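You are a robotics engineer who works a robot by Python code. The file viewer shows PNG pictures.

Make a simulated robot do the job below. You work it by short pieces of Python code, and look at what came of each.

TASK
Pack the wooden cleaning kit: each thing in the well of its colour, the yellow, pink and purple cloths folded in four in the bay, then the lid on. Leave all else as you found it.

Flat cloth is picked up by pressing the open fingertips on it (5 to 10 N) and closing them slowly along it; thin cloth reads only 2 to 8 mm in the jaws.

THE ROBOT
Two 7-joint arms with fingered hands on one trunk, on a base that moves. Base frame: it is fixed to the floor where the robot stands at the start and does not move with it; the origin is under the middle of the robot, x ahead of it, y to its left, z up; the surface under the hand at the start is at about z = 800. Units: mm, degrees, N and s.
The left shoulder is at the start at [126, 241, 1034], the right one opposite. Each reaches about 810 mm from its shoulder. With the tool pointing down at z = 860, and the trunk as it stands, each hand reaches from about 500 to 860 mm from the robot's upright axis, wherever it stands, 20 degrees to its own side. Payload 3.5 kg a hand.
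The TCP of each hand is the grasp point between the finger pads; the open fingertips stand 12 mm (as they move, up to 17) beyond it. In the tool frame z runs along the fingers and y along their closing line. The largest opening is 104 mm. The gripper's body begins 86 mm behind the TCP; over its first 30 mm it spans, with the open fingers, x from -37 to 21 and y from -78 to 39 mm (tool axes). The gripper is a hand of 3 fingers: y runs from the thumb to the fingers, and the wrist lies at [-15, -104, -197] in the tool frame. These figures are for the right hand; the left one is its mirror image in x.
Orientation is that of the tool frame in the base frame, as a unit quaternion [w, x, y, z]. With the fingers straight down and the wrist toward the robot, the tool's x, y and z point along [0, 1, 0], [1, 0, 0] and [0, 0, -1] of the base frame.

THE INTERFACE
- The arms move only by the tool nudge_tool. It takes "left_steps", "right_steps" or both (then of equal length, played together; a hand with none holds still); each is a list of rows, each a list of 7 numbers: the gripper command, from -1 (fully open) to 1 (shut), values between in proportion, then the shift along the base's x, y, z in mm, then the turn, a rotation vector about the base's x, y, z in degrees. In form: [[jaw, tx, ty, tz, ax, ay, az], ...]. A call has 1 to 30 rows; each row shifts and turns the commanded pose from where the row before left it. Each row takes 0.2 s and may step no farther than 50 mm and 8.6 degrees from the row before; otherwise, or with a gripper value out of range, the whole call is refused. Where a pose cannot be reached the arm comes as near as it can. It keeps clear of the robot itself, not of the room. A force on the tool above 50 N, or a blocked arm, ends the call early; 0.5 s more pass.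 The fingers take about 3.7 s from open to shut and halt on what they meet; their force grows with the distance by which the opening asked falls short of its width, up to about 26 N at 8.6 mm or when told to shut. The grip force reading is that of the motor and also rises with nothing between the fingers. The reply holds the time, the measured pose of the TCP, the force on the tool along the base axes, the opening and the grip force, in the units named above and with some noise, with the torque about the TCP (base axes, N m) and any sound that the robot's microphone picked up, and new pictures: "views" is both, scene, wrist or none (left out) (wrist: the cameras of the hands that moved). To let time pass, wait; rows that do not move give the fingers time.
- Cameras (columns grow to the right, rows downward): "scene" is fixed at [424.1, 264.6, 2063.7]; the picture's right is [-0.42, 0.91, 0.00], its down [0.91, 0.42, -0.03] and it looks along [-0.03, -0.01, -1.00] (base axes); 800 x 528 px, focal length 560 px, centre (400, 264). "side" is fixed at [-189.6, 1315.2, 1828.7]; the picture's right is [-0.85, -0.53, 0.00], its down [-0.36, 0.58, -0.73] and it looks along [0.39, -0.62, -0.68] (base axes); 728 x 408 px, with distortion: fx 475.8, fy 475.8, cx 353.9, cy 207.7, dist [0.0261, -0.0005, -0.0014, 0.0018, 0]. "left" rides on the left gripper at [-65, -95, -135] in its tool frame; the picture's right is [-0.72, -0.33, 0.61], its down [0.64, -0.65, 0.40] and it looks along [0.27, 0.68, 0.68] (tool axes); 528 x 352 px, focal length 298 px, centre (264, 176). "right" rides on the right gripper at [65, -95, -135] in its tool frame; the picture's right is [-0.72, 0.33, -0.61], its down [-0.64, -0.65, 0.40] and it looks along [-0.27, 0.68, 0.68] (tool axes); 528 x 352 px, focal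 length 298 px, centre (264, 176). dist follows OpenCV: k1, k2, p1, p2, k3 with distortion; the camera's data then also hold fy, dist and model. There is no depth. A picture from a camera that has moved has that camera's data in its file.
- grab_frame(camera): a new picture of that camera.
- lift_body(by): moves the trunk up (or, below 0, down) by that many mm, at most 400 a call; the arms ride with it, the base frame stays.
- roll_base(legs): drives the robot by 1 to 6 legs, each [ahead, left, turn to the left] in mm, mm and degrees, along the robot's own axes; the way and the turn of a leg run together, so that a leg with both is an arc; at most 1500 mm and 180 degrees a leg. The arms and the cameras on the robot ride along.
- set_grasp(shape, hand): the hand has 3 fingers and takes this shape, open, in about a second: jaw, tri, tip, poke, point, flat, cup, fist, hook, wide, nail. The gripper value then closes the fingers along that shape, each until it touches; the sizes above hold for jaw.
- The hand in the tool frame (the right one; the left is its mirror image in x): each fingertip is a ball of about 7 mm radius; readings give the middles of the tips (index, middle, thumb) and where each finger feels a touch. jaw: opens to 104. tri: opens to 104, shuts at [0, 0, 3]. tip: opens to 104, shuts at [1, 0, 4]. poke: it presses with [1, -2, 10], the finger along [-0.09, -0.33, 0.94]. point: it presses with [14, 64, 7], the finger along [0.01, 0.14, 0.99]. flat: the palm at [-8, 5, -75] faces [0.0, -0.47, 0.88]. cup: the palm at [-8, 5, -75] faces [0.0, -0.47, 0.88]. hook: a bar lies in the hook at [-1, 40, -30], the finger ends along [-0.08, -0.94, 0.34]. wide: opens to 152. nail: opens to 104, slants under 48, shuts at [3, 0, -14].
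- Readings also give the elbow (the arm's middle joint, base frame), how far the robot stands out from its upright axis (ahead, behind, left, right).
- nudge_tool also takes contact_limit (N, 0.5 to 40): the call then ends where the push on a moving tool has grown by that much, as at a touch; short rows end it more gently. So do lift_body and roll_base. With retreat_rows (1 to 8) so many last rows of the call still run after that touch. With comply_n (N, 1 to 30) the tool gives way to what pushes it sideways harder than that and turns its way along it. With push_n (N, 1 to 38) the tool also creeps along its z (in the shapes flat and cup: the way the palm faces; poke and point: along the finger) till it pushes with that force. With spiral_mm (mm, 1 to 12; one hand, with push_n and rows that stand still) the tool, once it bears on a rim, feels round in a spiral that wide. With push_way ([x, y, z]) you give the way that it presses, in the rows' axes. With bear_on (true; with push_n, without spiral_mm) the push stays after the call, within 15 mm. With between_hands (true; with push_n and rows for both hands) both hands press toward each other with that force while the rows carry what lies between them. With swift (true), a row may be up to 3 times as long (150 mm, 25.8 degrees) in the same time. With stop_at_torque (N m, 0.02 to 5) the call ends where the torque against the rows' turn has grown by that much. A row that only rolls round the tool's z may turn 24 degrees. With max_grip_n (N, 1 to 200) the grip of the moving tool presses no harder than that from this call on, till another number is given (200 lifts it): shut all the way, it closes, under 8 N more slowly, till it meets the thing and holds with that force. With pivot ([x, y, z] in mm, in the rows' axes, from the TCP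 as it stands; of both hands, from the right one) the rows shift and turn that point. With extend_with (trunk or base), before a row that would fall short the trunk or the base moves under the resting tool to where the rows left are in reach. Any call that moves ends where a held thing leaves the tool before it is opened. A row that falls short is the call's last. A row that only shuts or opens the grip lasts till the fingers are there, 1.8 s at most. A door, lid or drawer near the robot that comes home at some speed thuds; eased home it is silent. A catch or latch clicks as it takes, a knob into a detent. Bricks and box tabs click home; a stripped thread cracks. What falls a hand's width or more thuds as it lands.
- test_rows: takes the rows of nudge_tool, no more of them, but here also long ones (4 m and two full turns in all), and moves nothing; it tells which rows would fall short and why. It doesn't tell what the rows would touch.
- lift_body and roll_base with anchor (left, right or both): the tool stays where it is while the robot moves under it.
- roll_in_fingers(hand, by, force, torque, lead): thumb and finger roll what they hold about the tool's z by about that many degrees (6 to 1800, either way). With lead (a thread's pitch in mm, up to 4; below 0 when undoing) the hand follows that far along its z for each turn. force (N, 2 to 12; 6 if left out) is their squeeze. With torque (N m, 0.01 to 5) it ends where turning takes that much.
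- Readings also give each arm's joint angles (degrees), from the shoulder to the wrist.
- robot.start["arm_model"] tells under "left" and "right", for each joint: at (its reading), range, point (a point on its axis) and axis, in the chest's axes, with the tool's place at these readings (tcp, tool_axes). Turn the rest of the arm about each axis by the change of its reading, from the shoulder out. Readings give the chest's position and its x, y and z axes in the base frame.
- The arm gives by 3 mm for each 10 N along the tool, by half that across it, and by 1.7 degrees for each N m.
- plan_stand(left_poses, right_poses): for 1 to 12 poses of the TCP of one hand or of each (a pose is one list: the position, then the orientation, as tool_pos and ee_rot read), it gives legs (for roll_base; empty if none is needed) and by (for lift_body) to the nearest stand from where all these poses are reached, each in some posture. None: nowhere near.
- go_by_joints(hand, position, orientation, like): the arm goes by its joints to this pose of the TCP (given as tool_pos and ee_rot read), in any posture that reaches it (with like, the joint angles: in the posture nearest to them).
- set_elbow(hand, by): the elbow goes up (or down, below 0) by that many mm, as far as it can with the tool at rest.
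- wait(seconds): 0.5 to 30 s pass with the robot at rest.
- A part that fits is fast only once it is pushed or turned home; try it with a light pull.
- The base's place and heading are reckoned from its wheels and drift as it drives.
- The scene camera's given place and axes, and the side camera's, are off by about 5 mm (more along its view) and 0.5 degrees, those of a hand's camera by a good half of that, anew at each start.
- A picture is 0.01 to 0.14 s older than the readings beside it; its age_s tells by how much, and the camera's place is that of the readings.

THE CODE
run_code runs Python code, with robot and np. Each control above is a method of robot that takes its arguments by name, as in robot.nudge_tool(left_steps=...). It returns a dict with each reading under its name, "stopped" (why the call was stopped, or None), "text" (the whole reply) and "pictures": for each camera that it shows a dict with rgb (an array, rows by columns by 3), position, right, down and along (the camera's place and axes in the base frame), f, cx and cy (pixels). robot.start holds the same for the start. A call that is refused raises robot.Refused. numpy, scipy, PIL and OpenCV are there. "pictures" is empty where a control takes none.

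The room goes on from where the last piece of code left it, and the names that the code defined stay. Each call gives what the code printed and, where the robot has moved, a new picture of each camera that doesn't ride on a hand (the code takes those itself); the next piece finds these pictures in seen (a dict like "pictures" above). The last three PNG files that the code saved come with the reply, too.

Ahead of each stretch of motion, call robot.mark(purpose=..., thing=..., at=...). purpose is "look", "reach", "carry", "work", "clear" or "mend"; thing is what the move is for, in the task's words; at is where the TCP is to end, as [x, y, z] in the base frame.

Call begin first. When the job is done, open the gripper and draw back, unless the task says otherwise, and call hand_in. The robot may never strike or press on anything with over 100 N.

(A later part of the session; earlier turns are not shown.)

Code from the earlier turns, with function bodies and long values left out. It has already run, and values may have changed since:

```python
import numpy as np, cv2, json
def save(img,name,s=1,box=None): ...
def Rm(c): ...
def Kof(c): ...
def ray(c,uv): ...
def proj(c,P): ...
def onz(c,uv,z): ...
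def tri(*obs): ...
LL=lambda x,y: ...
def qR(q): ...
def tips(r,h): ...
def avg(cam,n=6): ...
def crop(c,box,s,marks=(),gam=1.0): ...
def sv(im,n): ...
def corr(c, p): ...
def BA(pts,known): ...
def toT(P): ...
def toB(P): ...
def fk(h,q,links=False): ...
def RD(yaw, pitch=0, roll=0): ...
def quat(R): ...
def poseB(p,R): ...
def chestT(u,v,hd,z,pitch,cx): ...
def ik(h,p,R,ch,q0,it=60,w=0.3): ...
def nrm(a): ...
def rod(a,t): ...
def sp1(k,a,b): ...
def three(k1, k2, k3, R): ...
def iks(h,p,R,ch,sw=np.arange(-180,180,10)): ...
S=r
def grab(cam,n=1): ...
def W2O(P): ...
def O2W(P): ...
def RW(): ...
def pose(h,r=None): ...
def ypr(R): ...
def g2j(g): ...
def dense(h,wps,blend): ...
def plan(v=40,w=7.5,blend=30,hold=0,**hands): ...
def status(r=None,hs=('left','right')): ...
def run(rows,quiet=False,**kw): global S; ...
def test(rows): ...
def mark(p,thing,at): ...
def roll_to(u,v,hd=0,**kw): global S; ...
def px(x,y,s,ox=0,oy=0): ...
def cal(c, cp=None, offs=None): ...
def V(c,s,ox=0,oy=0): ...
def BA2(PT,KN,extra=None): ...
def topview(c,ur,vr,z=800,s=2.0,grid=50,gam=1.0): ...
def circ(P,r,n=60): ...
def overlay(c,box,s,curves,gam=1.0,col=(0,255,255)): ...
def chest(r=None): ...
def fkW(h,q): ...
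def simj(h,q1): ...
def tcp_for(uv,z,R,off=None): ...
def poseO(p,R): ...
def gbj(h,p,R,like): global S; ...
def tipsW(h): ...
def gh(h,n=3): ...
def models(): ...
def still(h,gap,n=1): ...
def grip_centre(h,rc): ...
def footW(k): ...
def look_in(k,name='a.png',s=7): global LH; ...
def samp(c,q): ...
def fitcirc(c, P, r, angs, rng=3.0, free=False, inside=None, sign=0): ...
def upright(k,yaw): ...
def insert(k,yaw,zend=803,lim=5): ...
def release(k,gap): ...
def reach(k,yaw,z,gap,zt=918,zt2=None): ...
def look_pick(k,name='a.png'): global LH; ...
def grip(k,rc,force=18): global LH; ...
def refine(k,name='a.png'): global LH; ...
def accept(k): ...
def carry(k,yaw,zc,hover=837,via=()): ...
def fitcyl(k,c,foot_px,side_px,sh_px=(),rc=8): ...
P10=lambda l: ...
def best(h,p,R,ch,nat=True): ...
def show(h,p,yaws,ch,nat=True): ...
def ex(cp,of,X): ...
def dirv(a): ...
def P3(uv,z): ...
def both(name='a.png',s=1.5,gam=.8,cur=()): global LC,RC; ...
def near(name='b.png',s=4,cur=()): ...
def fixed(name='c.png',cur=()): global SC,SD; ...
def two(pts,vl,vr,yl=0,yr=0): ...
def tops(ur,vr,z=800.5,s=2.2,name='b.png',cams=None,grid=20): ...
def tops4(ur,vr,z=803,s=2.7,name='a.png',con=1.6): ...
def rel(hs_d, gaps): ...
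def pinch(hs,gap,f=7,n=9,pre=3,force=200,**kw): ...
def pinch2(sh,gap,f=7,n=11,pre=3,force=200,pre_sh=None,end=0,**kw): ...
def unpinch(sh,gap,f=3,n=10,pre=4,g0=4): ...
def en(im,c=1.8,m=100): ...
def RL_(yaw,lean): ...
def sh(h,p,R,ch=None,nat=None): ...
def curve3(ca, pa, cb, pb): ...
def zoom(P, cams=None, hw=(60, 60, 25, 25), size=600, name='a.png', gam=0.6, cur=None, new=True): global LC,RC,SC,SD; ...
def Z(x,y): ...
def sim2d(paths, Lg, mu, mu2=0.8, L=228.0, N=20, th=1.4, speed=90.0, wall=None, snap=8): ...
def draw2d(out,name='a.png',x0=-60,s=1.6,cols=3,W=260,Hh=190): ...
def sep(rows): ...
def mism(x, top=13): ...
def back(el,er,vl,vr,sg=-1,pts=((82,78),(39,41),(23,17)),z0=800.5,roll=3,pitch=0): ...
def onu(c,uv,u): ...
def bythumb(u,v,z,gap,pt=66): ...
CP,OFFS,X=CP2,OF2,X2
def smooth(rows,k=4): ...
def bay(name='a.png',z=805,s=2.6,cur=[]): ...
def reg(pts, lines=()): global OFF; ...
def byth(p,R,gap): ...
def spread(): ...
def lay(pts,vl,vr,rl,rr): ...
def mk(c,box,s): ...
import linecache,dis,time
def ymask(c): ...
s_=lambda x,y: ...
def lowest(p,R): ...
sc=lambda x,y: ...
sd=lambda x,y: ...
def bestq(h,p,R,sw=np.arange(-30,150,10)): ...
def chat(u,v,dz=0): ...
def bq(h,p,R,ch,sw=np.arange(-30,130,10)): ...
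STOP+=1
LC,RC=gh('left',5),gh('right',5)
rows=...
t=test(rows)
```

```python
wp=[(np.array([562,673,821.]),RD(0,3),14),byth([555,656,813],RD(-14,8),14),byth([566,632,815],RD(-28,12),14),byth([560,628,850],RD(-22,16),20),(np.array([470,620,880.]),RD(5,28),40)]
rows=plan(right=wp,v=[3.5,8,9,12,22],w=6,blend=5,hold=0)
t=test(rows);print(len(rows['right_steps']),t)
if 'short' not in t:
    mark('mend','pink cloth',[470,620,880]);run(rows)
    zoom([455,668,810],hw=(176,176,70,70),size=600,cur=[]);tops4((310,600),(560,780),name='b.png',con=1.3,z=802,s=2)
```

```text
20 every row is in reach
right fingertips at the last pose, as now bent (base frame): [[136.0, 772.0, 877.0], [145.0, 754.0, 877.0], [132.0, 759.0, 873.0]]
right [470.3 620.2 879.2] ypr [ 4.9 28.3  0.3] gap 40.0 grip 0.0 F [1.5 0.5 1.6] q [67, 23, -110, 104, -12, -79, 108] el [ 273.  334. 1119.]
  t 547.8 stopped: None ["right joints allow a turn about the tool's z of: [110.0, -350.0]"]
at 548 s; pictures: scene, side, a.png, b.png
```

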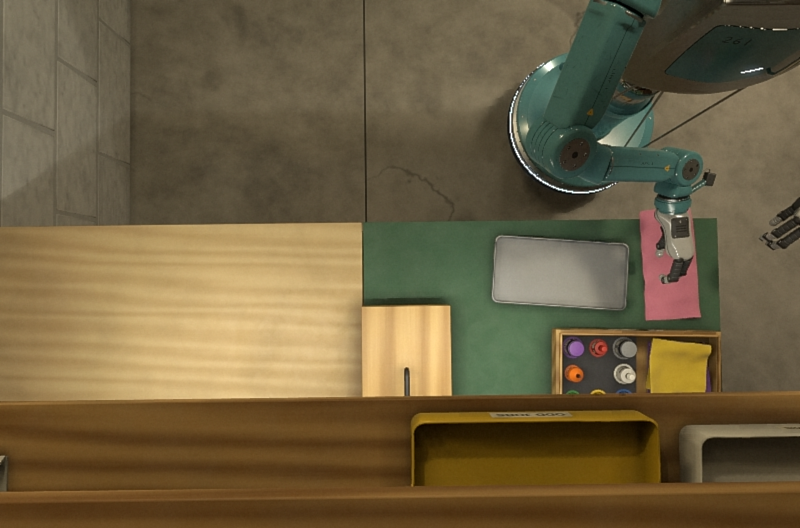

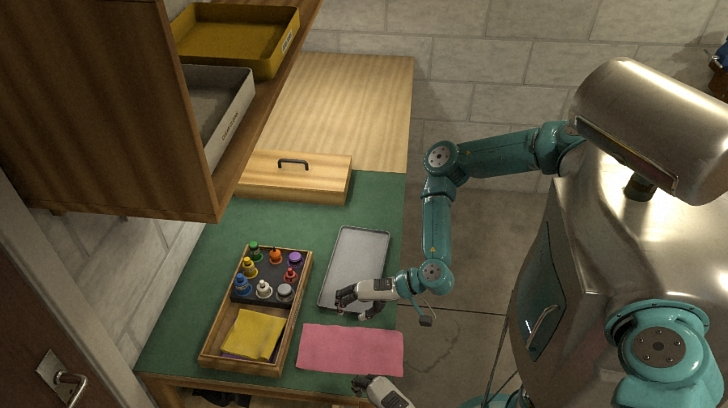

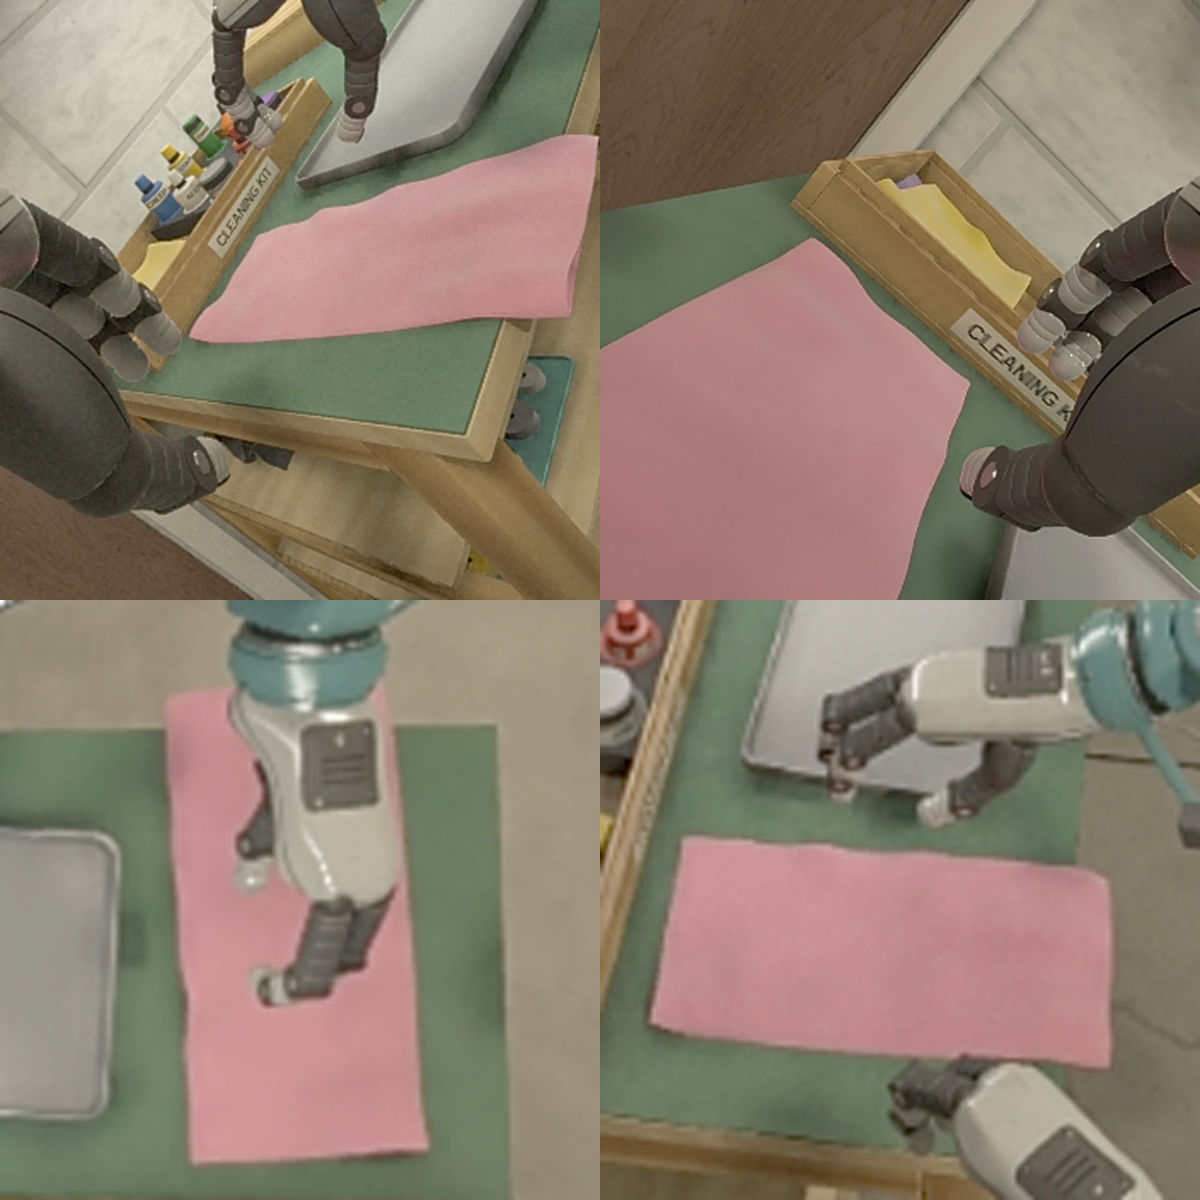

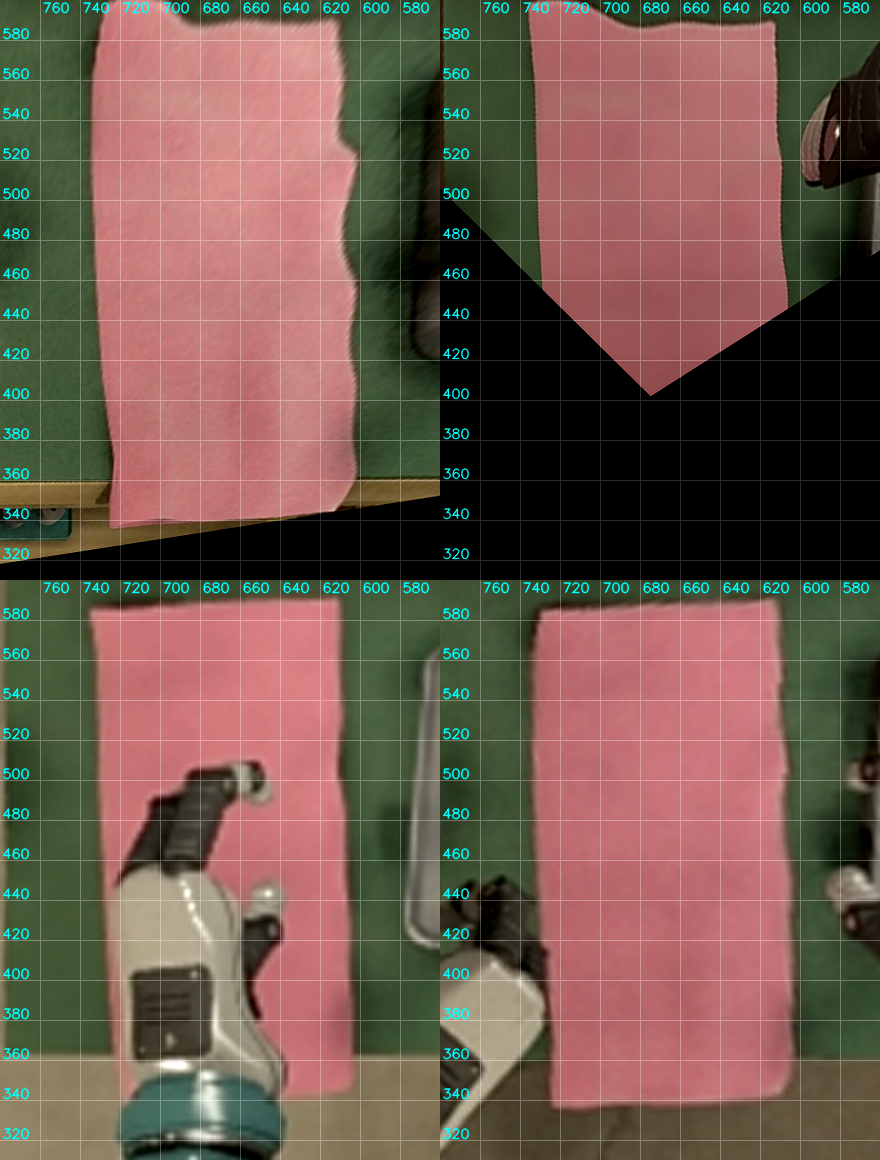

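```python
rows=smooth(plan(right=[([382,613,862],RD(16,42),41),([320,605,832],RD(24,58)),([318,605,800],RD(24,64))],left=[([352,772,866],RD(-30,44),41),([320,722,832],RD(-24,58)),([318,722,800],RD(-24,64))],v=[20,16,12],w=6.5,blend=15,hold=1),2)
t=test(rows);print(len(rows['right_steps']),t)
if 'short' not in t:
    mark('mend','pink cloth corners',[318,605,800]);run(rows)
    zoom([345,663,797],hw=(150,150,45,50),size=650,cur=[[[360,560,800.8],[360,777,800.8]],[[360,560,773],[360,777,773]]],gam=.5)
```

```text
15 every row is in reach
left fingertips at the last pose, as now bent (base frame): [[-31.0, 777.0, 822.0], [-32.0, 794.0, 822.0], [-55.0, 782.0, 775.0]]
right fingertips at the last pose, as now bent (base frame): [[12.0, 694.0, 823.0], [25.0, 683.0, 823.0], [1.0, 671.0, 774.0]]
right [318.3 604.6 800.3] ypr [24.  64.3  0.1] gap 40.0 grip 0.0 F [ 3.9 -0.1  2. ] q [36, 24, -123, 79, -83, -92, 136] el [ 159.  328. 1009.]
left [318.2 721.6 800.3] ypr [-24.6  64.4   0.6] gap 40.0 grip 0.1 F [-0.6 -1.5  0.1] q [19, 28, -94, 78, -104, -74, 136] el [  90. 1023.  988.]
  t 551.1 stopped: None ["left joints allow a turn about the tool's z of: [90.0, -130.0]", "right joints allow a turn about the tool's z of: [150.0, -260.0]"]
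at 551 s; pictures: scene, side, a.png
```

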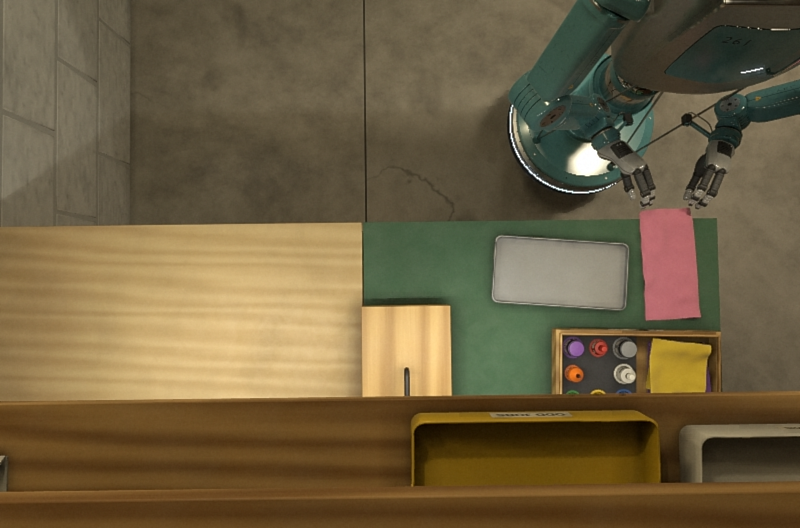

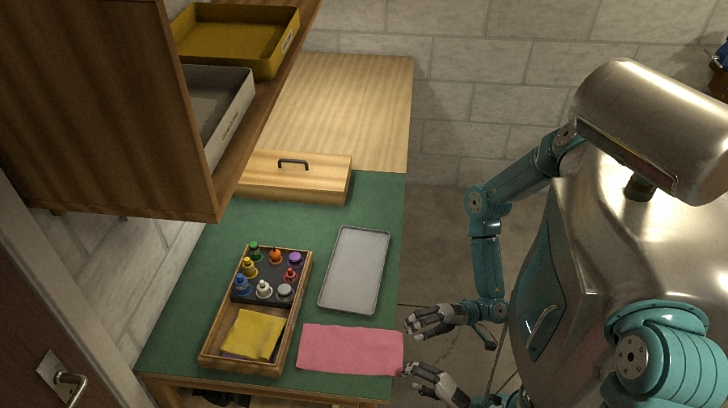

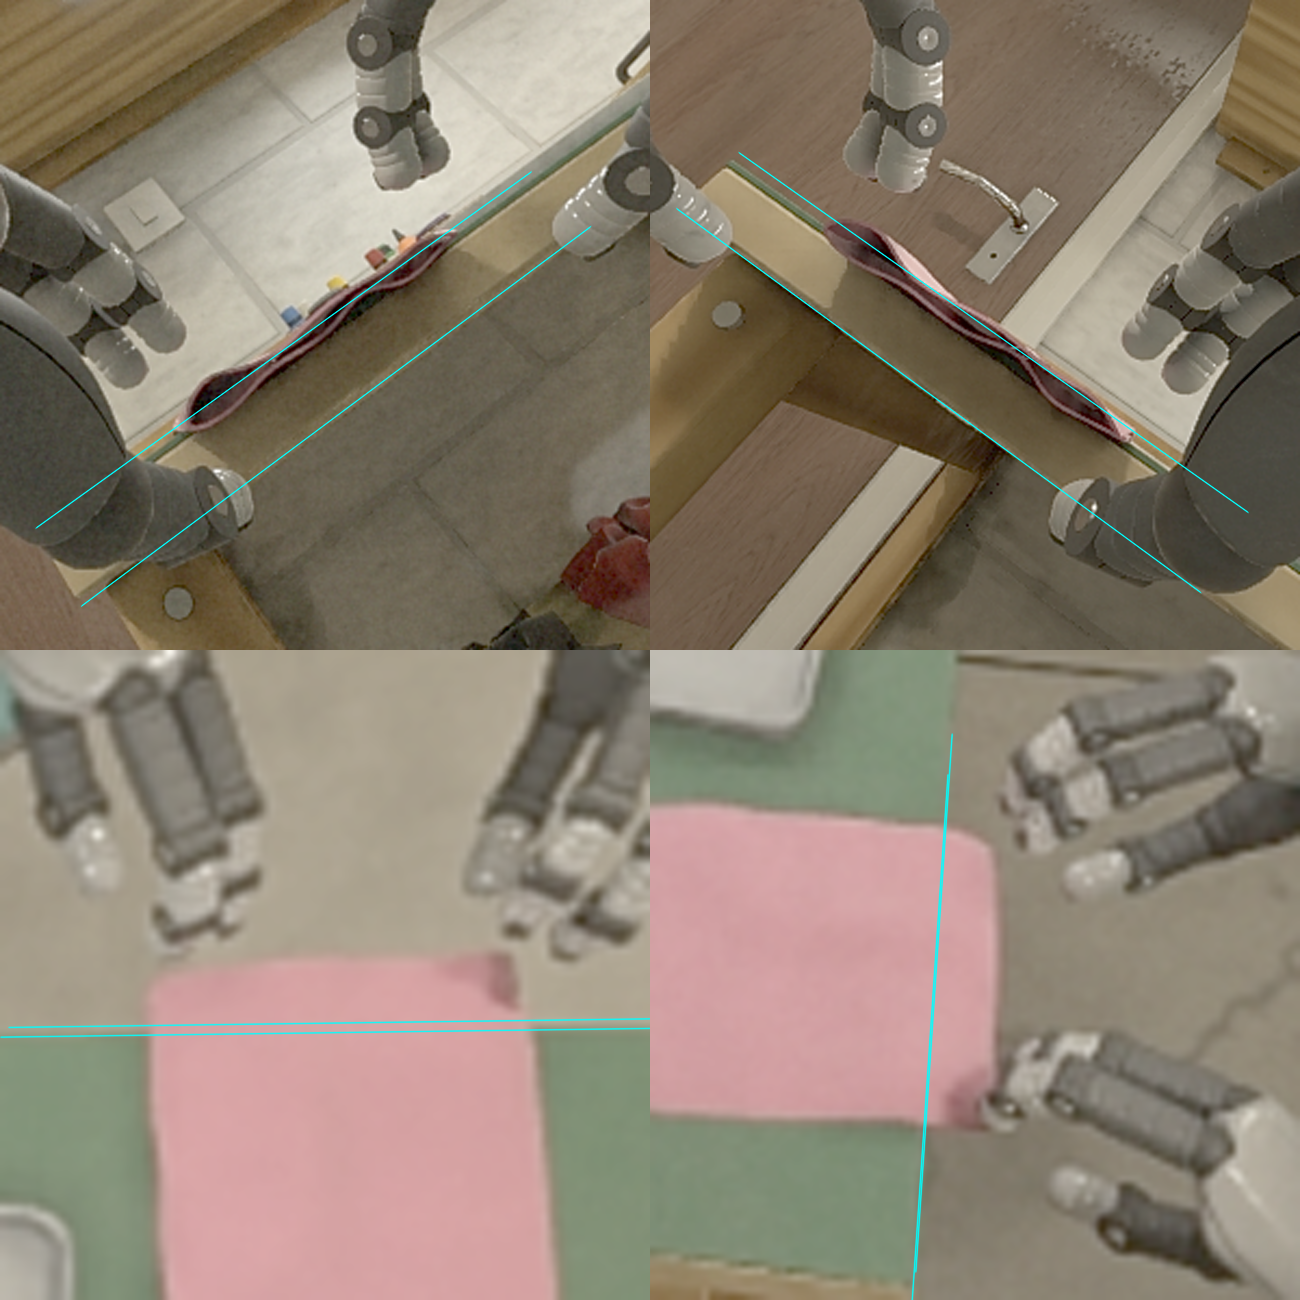

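```python
zoom([343,612,799],hw=(28,36,16,18),size=600,cur=[],gam=.55)
```

```text
at 551 s; pictures: a.png
```

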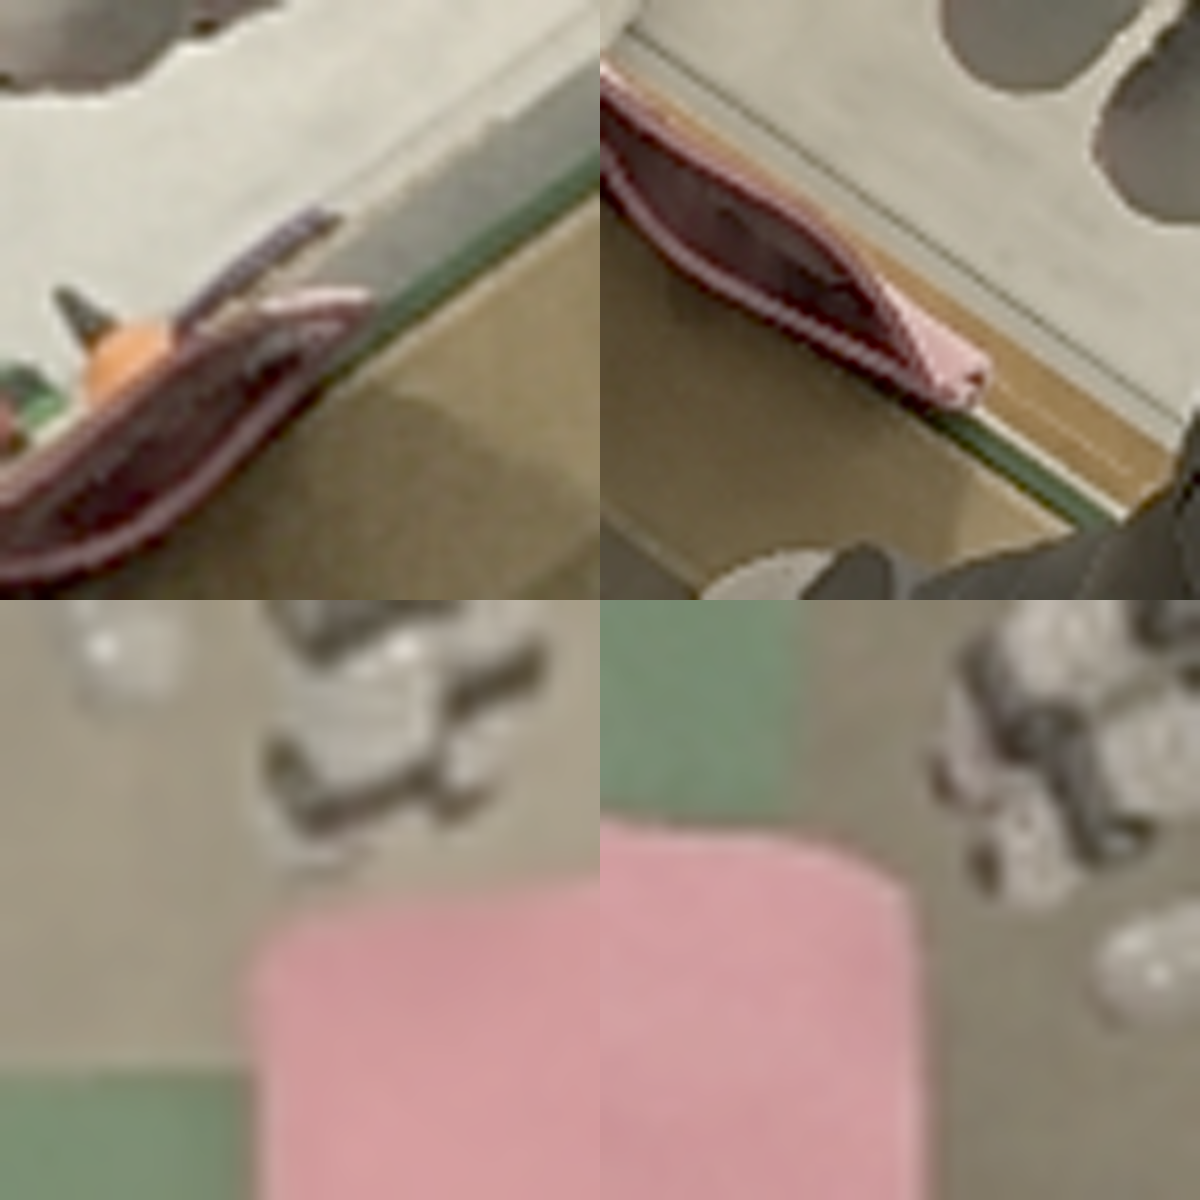

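```python
print('open corner',tri(Z(372,308),Z(965,408)),tri(Z(330,352),Z(935,400)))
print(curve3(Z(0,0)[0],[Z(*q)[1] for q in[(290,385),(230,450),(160,525)]],Z(700,0)[0],[Z(*q)[1] for q in[(950,408),(880,368),(800,325),(720,280),(650,228),(602,172)]]))
zoom([340,718,803],hw=(36,28,16,18),size=500,cur=[],gam=.55)
```

```text
open corner (array([351.5, 603.5, 796.8]), [array([0.6, 0.7]), array([ 0.5, -0.8])]) (array([355.1, 606. , 796.4]), [array([0.7, 0.7]), array([ 0.6, -0.9])])
[([364.0, 605.0, 797.4], np.float64(1.58)), ([375.7, 605.8, 798.1], np.float64(0.0)), ([366.2, 618.9, 795.6], np.float64(0.0))]
at 551 s; pictures: a.png
```

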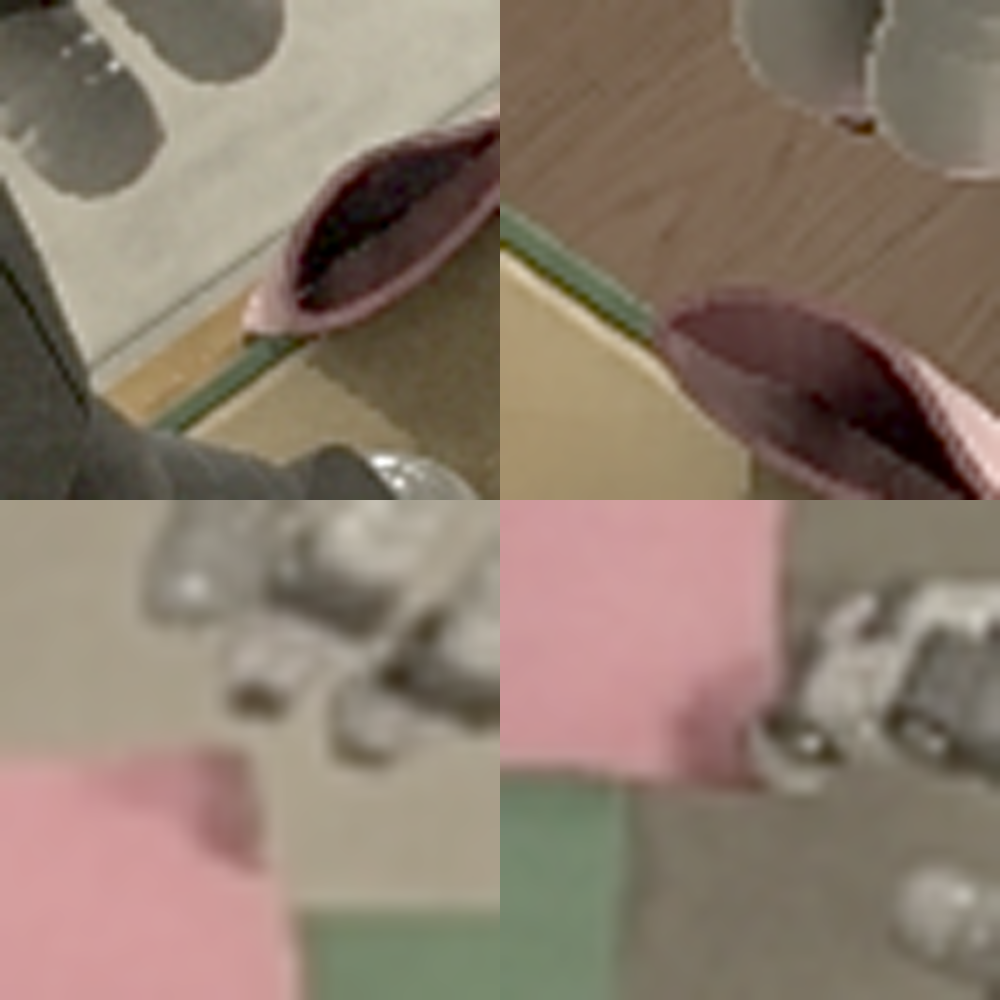

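```python
RLs,RRs=RD(-24,64),RD(24,64)
rows=plan(left=[byth([335,713,772],RLs,40),byth([349.5,707,773],RLs,37),byth([350,707,785],RLs,30),byth([350,707,794],RLs,22),byth([349.5,707,798],RLs,8)],
          right=[byth([325,610,772],RRs,40),byth([336,615,771],RRs,40),byth([344,619,771],RRs,40),byth([348,620.5,771],RRs,40),byth([349.5,621,771],RRs,40)],v=[11,10,6,4,2.5],blend=4)
rows['left_steps']+=[[1.,0,0,0,0,0,0]]*2;rows['right_steps']+=[[g2j(40),0,0,0,0,0,0]]*2
t=test(rows);print(len(rows['right_steps']),t)
if 'short' not in t:
    mark('mend','pink cloth corners',[352,706,808]);run(rows,max_grip_n=18);print(S['left_fingertips'])
    zoom([345,663,800],hw=(130,130,40,45),size=600,cur=[],gam=.5)
```

```text
12 every row is in reach
left fingertips at the last pose, as now bent (base frame): [[7.0, 779.0, 834.0], [6.0, 796.0, 833.0], [-19.0, 783.0, 784.0]]
right fingertips at the last pose, as now bent (base frame): [[38.0, 730.0, 820.0], [52.0, 720.0, 820.0], [27.0, 707.0, 771.0]]
left [351.8 706.2 810.9] ypr [-24.4  64.    0.3] gap 0.0 grip 18.1 F [ 0.1 -0.3  1.4] q [22, 26, -91, 78, -101, -70, 135] el [ 106. 1015.  989.]
right [358.1 625.5 797.6] ypr [24.4 63.6 -0.4] gap 40.0 grip 0.0 F [3.5 0.1 1.6] q [38, 20, -120, 74, -80, -87, 138] el [ 173.  346. 1010.]
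  t 554.8 stopped: None ['left_mean force: [0.94, -0.71, 1.62]', 'right_mean force: [3.22, 1.59, 1.68]', "left joints allow a turn about the tool's z of: [90.0, -130.0]", "right joints allow a turn about the tool's z of: [120.0, -310.0]"]
[[-3.0, 4.1, 4.0], [9.1, 3.2, 5.9], [1.1, -8.6, 4.3]]
at 555 s; pictures: scene, side, a.png
```

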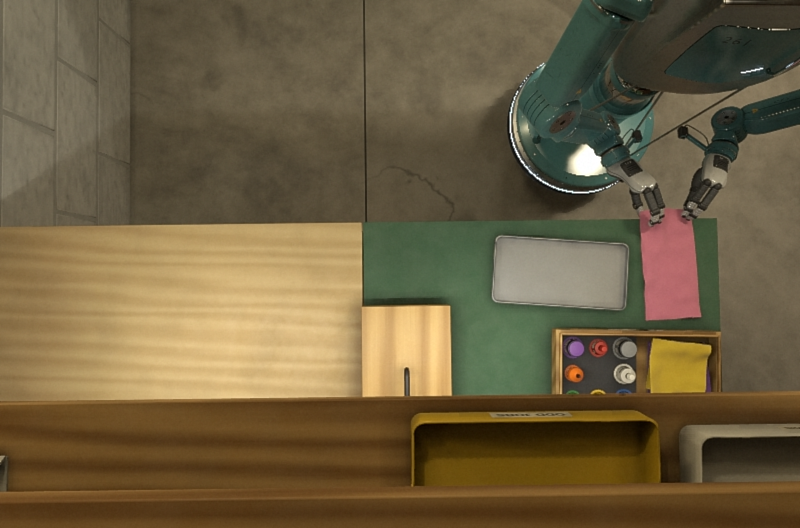

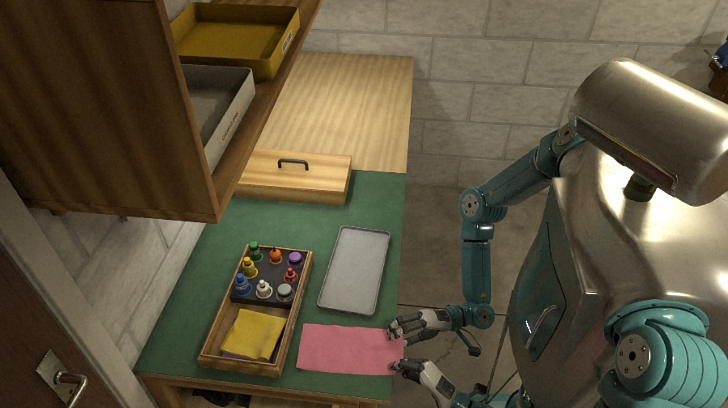

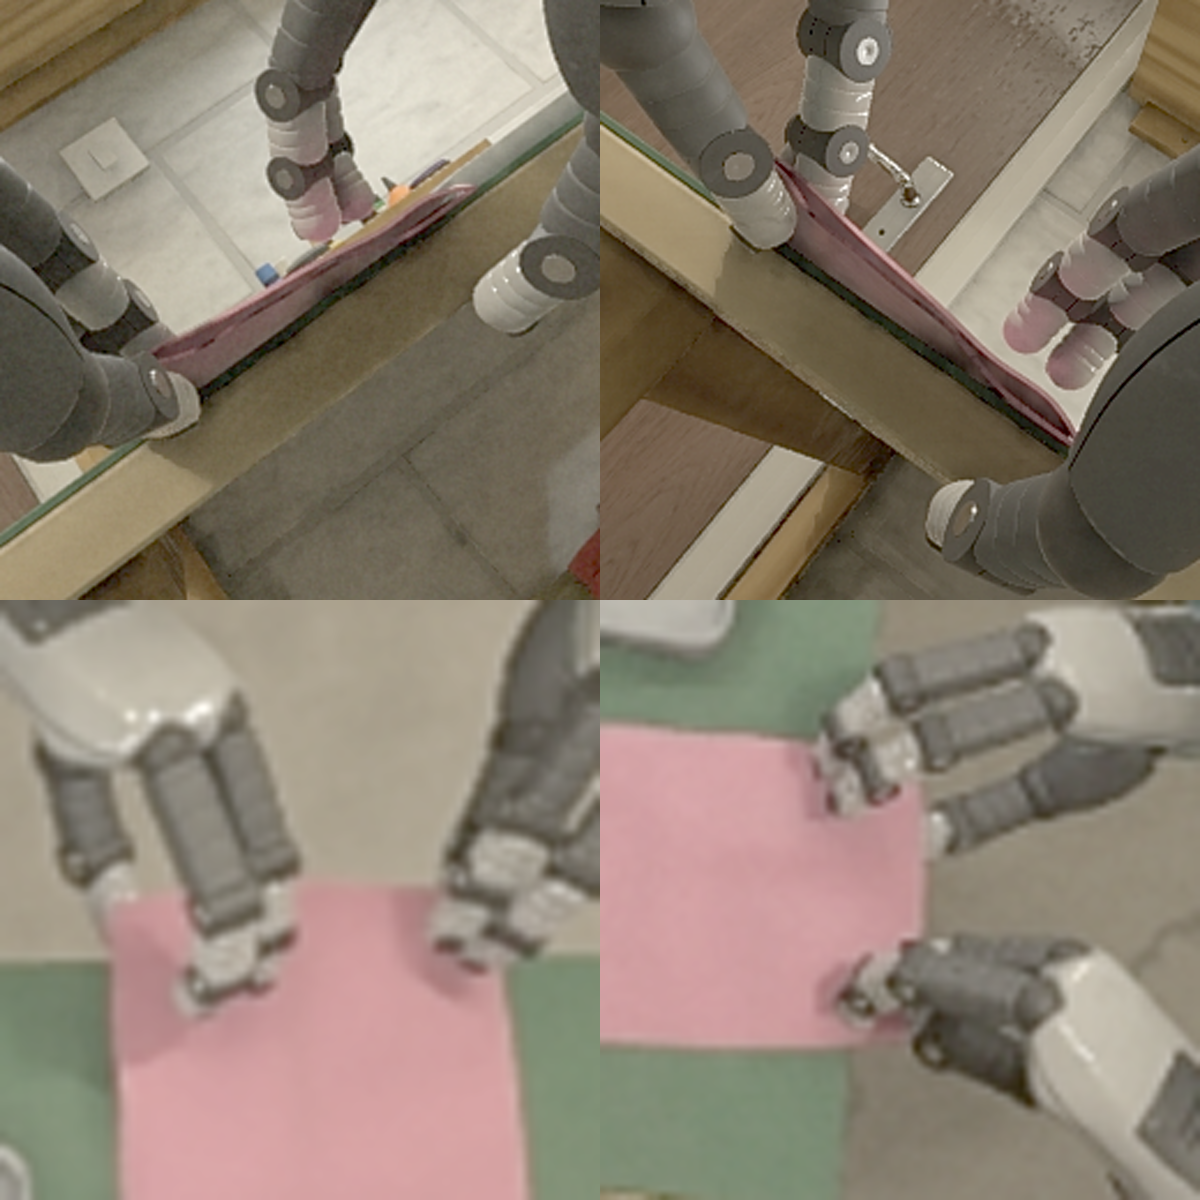

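```python
rows=plan(left=[([339,710.5,809],RLs)],right=[byth([349.5,625,782],RRs,34)],v=4,hold=1)
mark('mend','pink cloth',[339,710.5,809]);run(rows)
zoom([340,625,798],hw=(60,70,25,28),size=600,cur=[],gam=.5)
```

```text
left [338.9 710.1 807.8] ypr [-23.9  63.9   0.2] gap 0.0 grip 18.2 F [ 0.3 -0.5  0.5] q [20, 26, -92, 79, -102, -72, 134] el [  98. 1017.  988.]
right [356.9 628.4 805.7] ypr [23.7 63.9  0. ] gap 34.6 grip 0.0 F [ 3.3 -0.1  1.9] q [39, 21, -120, 76, -80, -87, 136] el [ 173.  344. 1011.]
  t 556.5 stopped: None ["left joints allow a turn about the tool's z of: [90.0, -130.0]", "right joints allow a turn about the tool's z of: [120.0, -280.0]"]
at 557 s; pictures: scene, side, a.png
```

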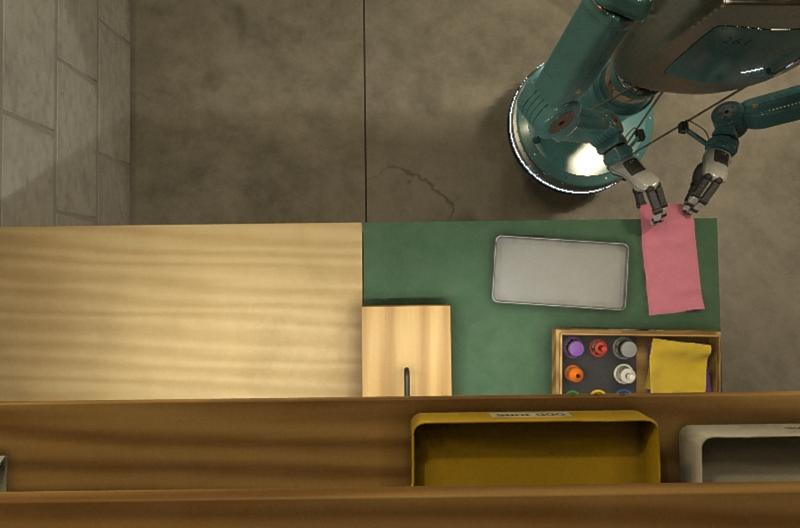

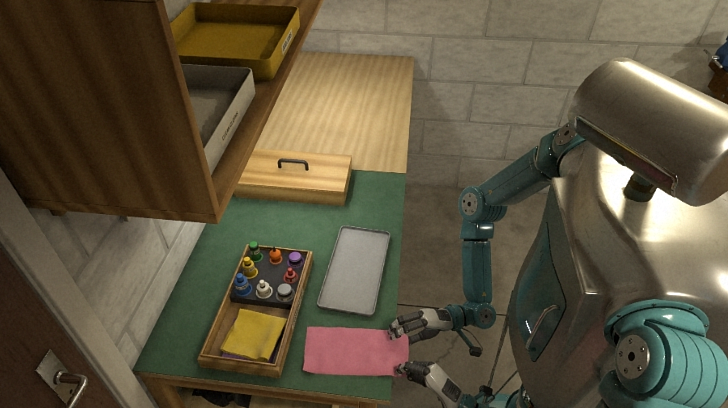

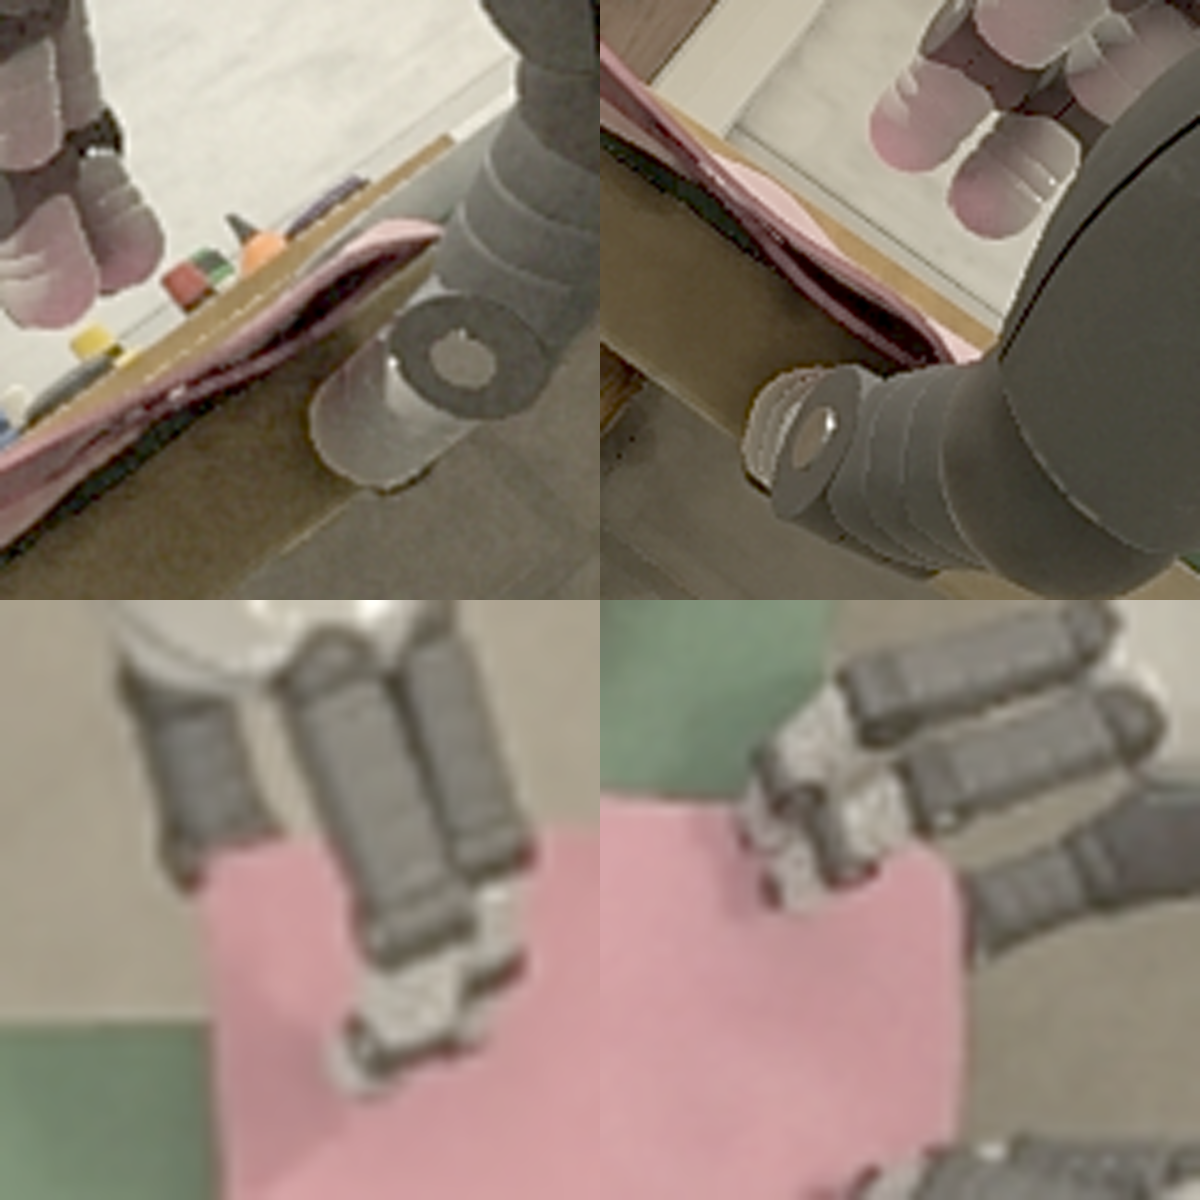

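```python
rows=plan(right=[byth([347,621,790],RRs,26),byth([347,620.5,795],RRs,19),byth([347,620.5,798],RRs,8)],v=[5,4,2.5],blend=3)
rows['right_steps']+=[[1.,0,0,0,0,0,0]]*2
mark('mend','pink cloth corner',[349,621,810]);run(rows,max_grip_n=18);print(S['right_fingertips'])
zoom([340,640,802],hw=(90,90,35,38),size=600,cur=[],gam=.5)
```

```text
right [349.3 621.5 811.4] ypr [24.  64.3  0.1] gap 0.0 grip 18.2 F [3.9 0.9 3.6] q [39, 22, -121, 79, -80, -89, 136] el [ 174.  336. 1016.]
  t 559.9 stopped: None ['left_mean force: [0.65, -0.72, 0.59]', 'right_mean force: [3.42, 2.01, 3.69]', "right joints allow a turn about the tool's z of: [140.0, -270.0]"]
[[6.2, 2.4, 3.9], [-13.6, 0.9, 4.9], [-1.2, -9.8, 4.1]]
at 560 s; pictures: scene, side, a.png
```

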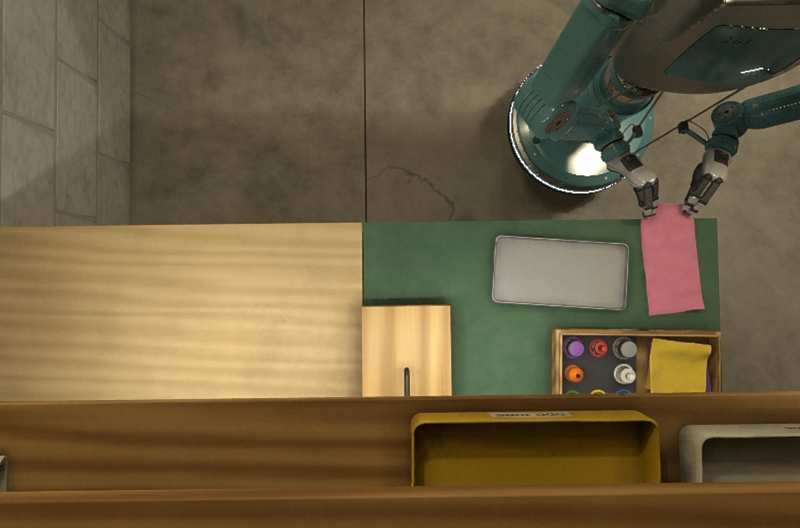

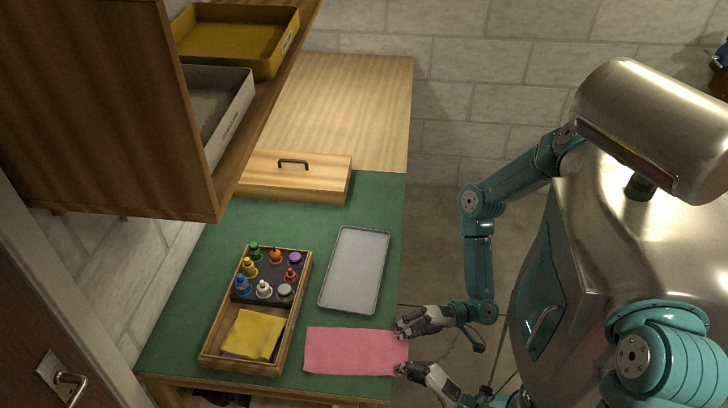

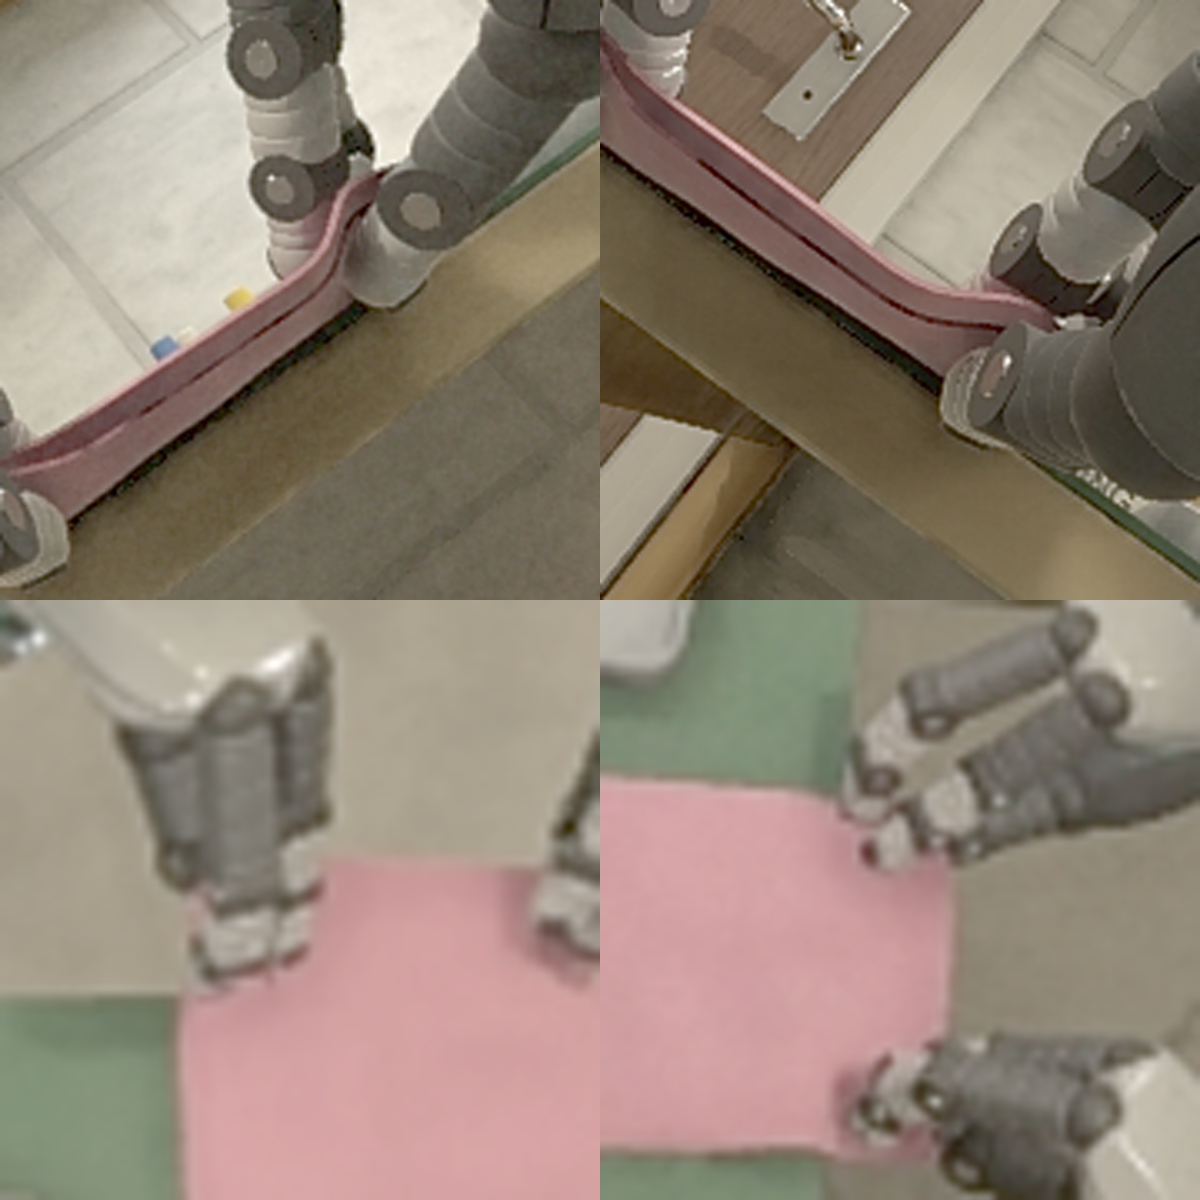

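```python
status()
```

```text
left [339.4 709.9 808.2] ypr [-23.7  64.   -0. ] gap 0.0 grip 18.4 F [ 0.2 -1.7  0.6] q [20, 26, -92, 79, -102, -72, 135] el [  99. 1016.  989.]
right [349.3 621.5 811.4] ypr [24.  64.3  0.1] gap 0.0 grip 18.2 F [3.9 0.9 3.6] q [39, 22, -121, 79, -80, -89, 136] el [ 174.  336. 1016.]
  t 559.9 stopped: None ['left_mean force: [0.65, -0.72, 0.59]', 'right_mean force: [3.42, 2.01, 3.69]', "right joints allow a turn about the tool's z of: [140.0, -270.0]"]
at 560 s; pictures: none, as the robot has not moved
```

```python
import linecache,re
names=sorted([k for k in linecache.cache if k.startswith('code')],key=lambda s:int(re.sub(r'\D','',s) or 0))
both('a.png');fixed('c.png');print(chest(),S['robot x, y, heading'])
```

```text
(array([   4.1,  668.6, 1263.8]), array([[ 1. ,  0. ,  0.1],
       [-0. ,  1. ,  0. ],
       [-0.1, -0. ,  1. ]])) [-329.4, 577.1, 27.0]
at 564 s; pictures: a.png, c.png
```

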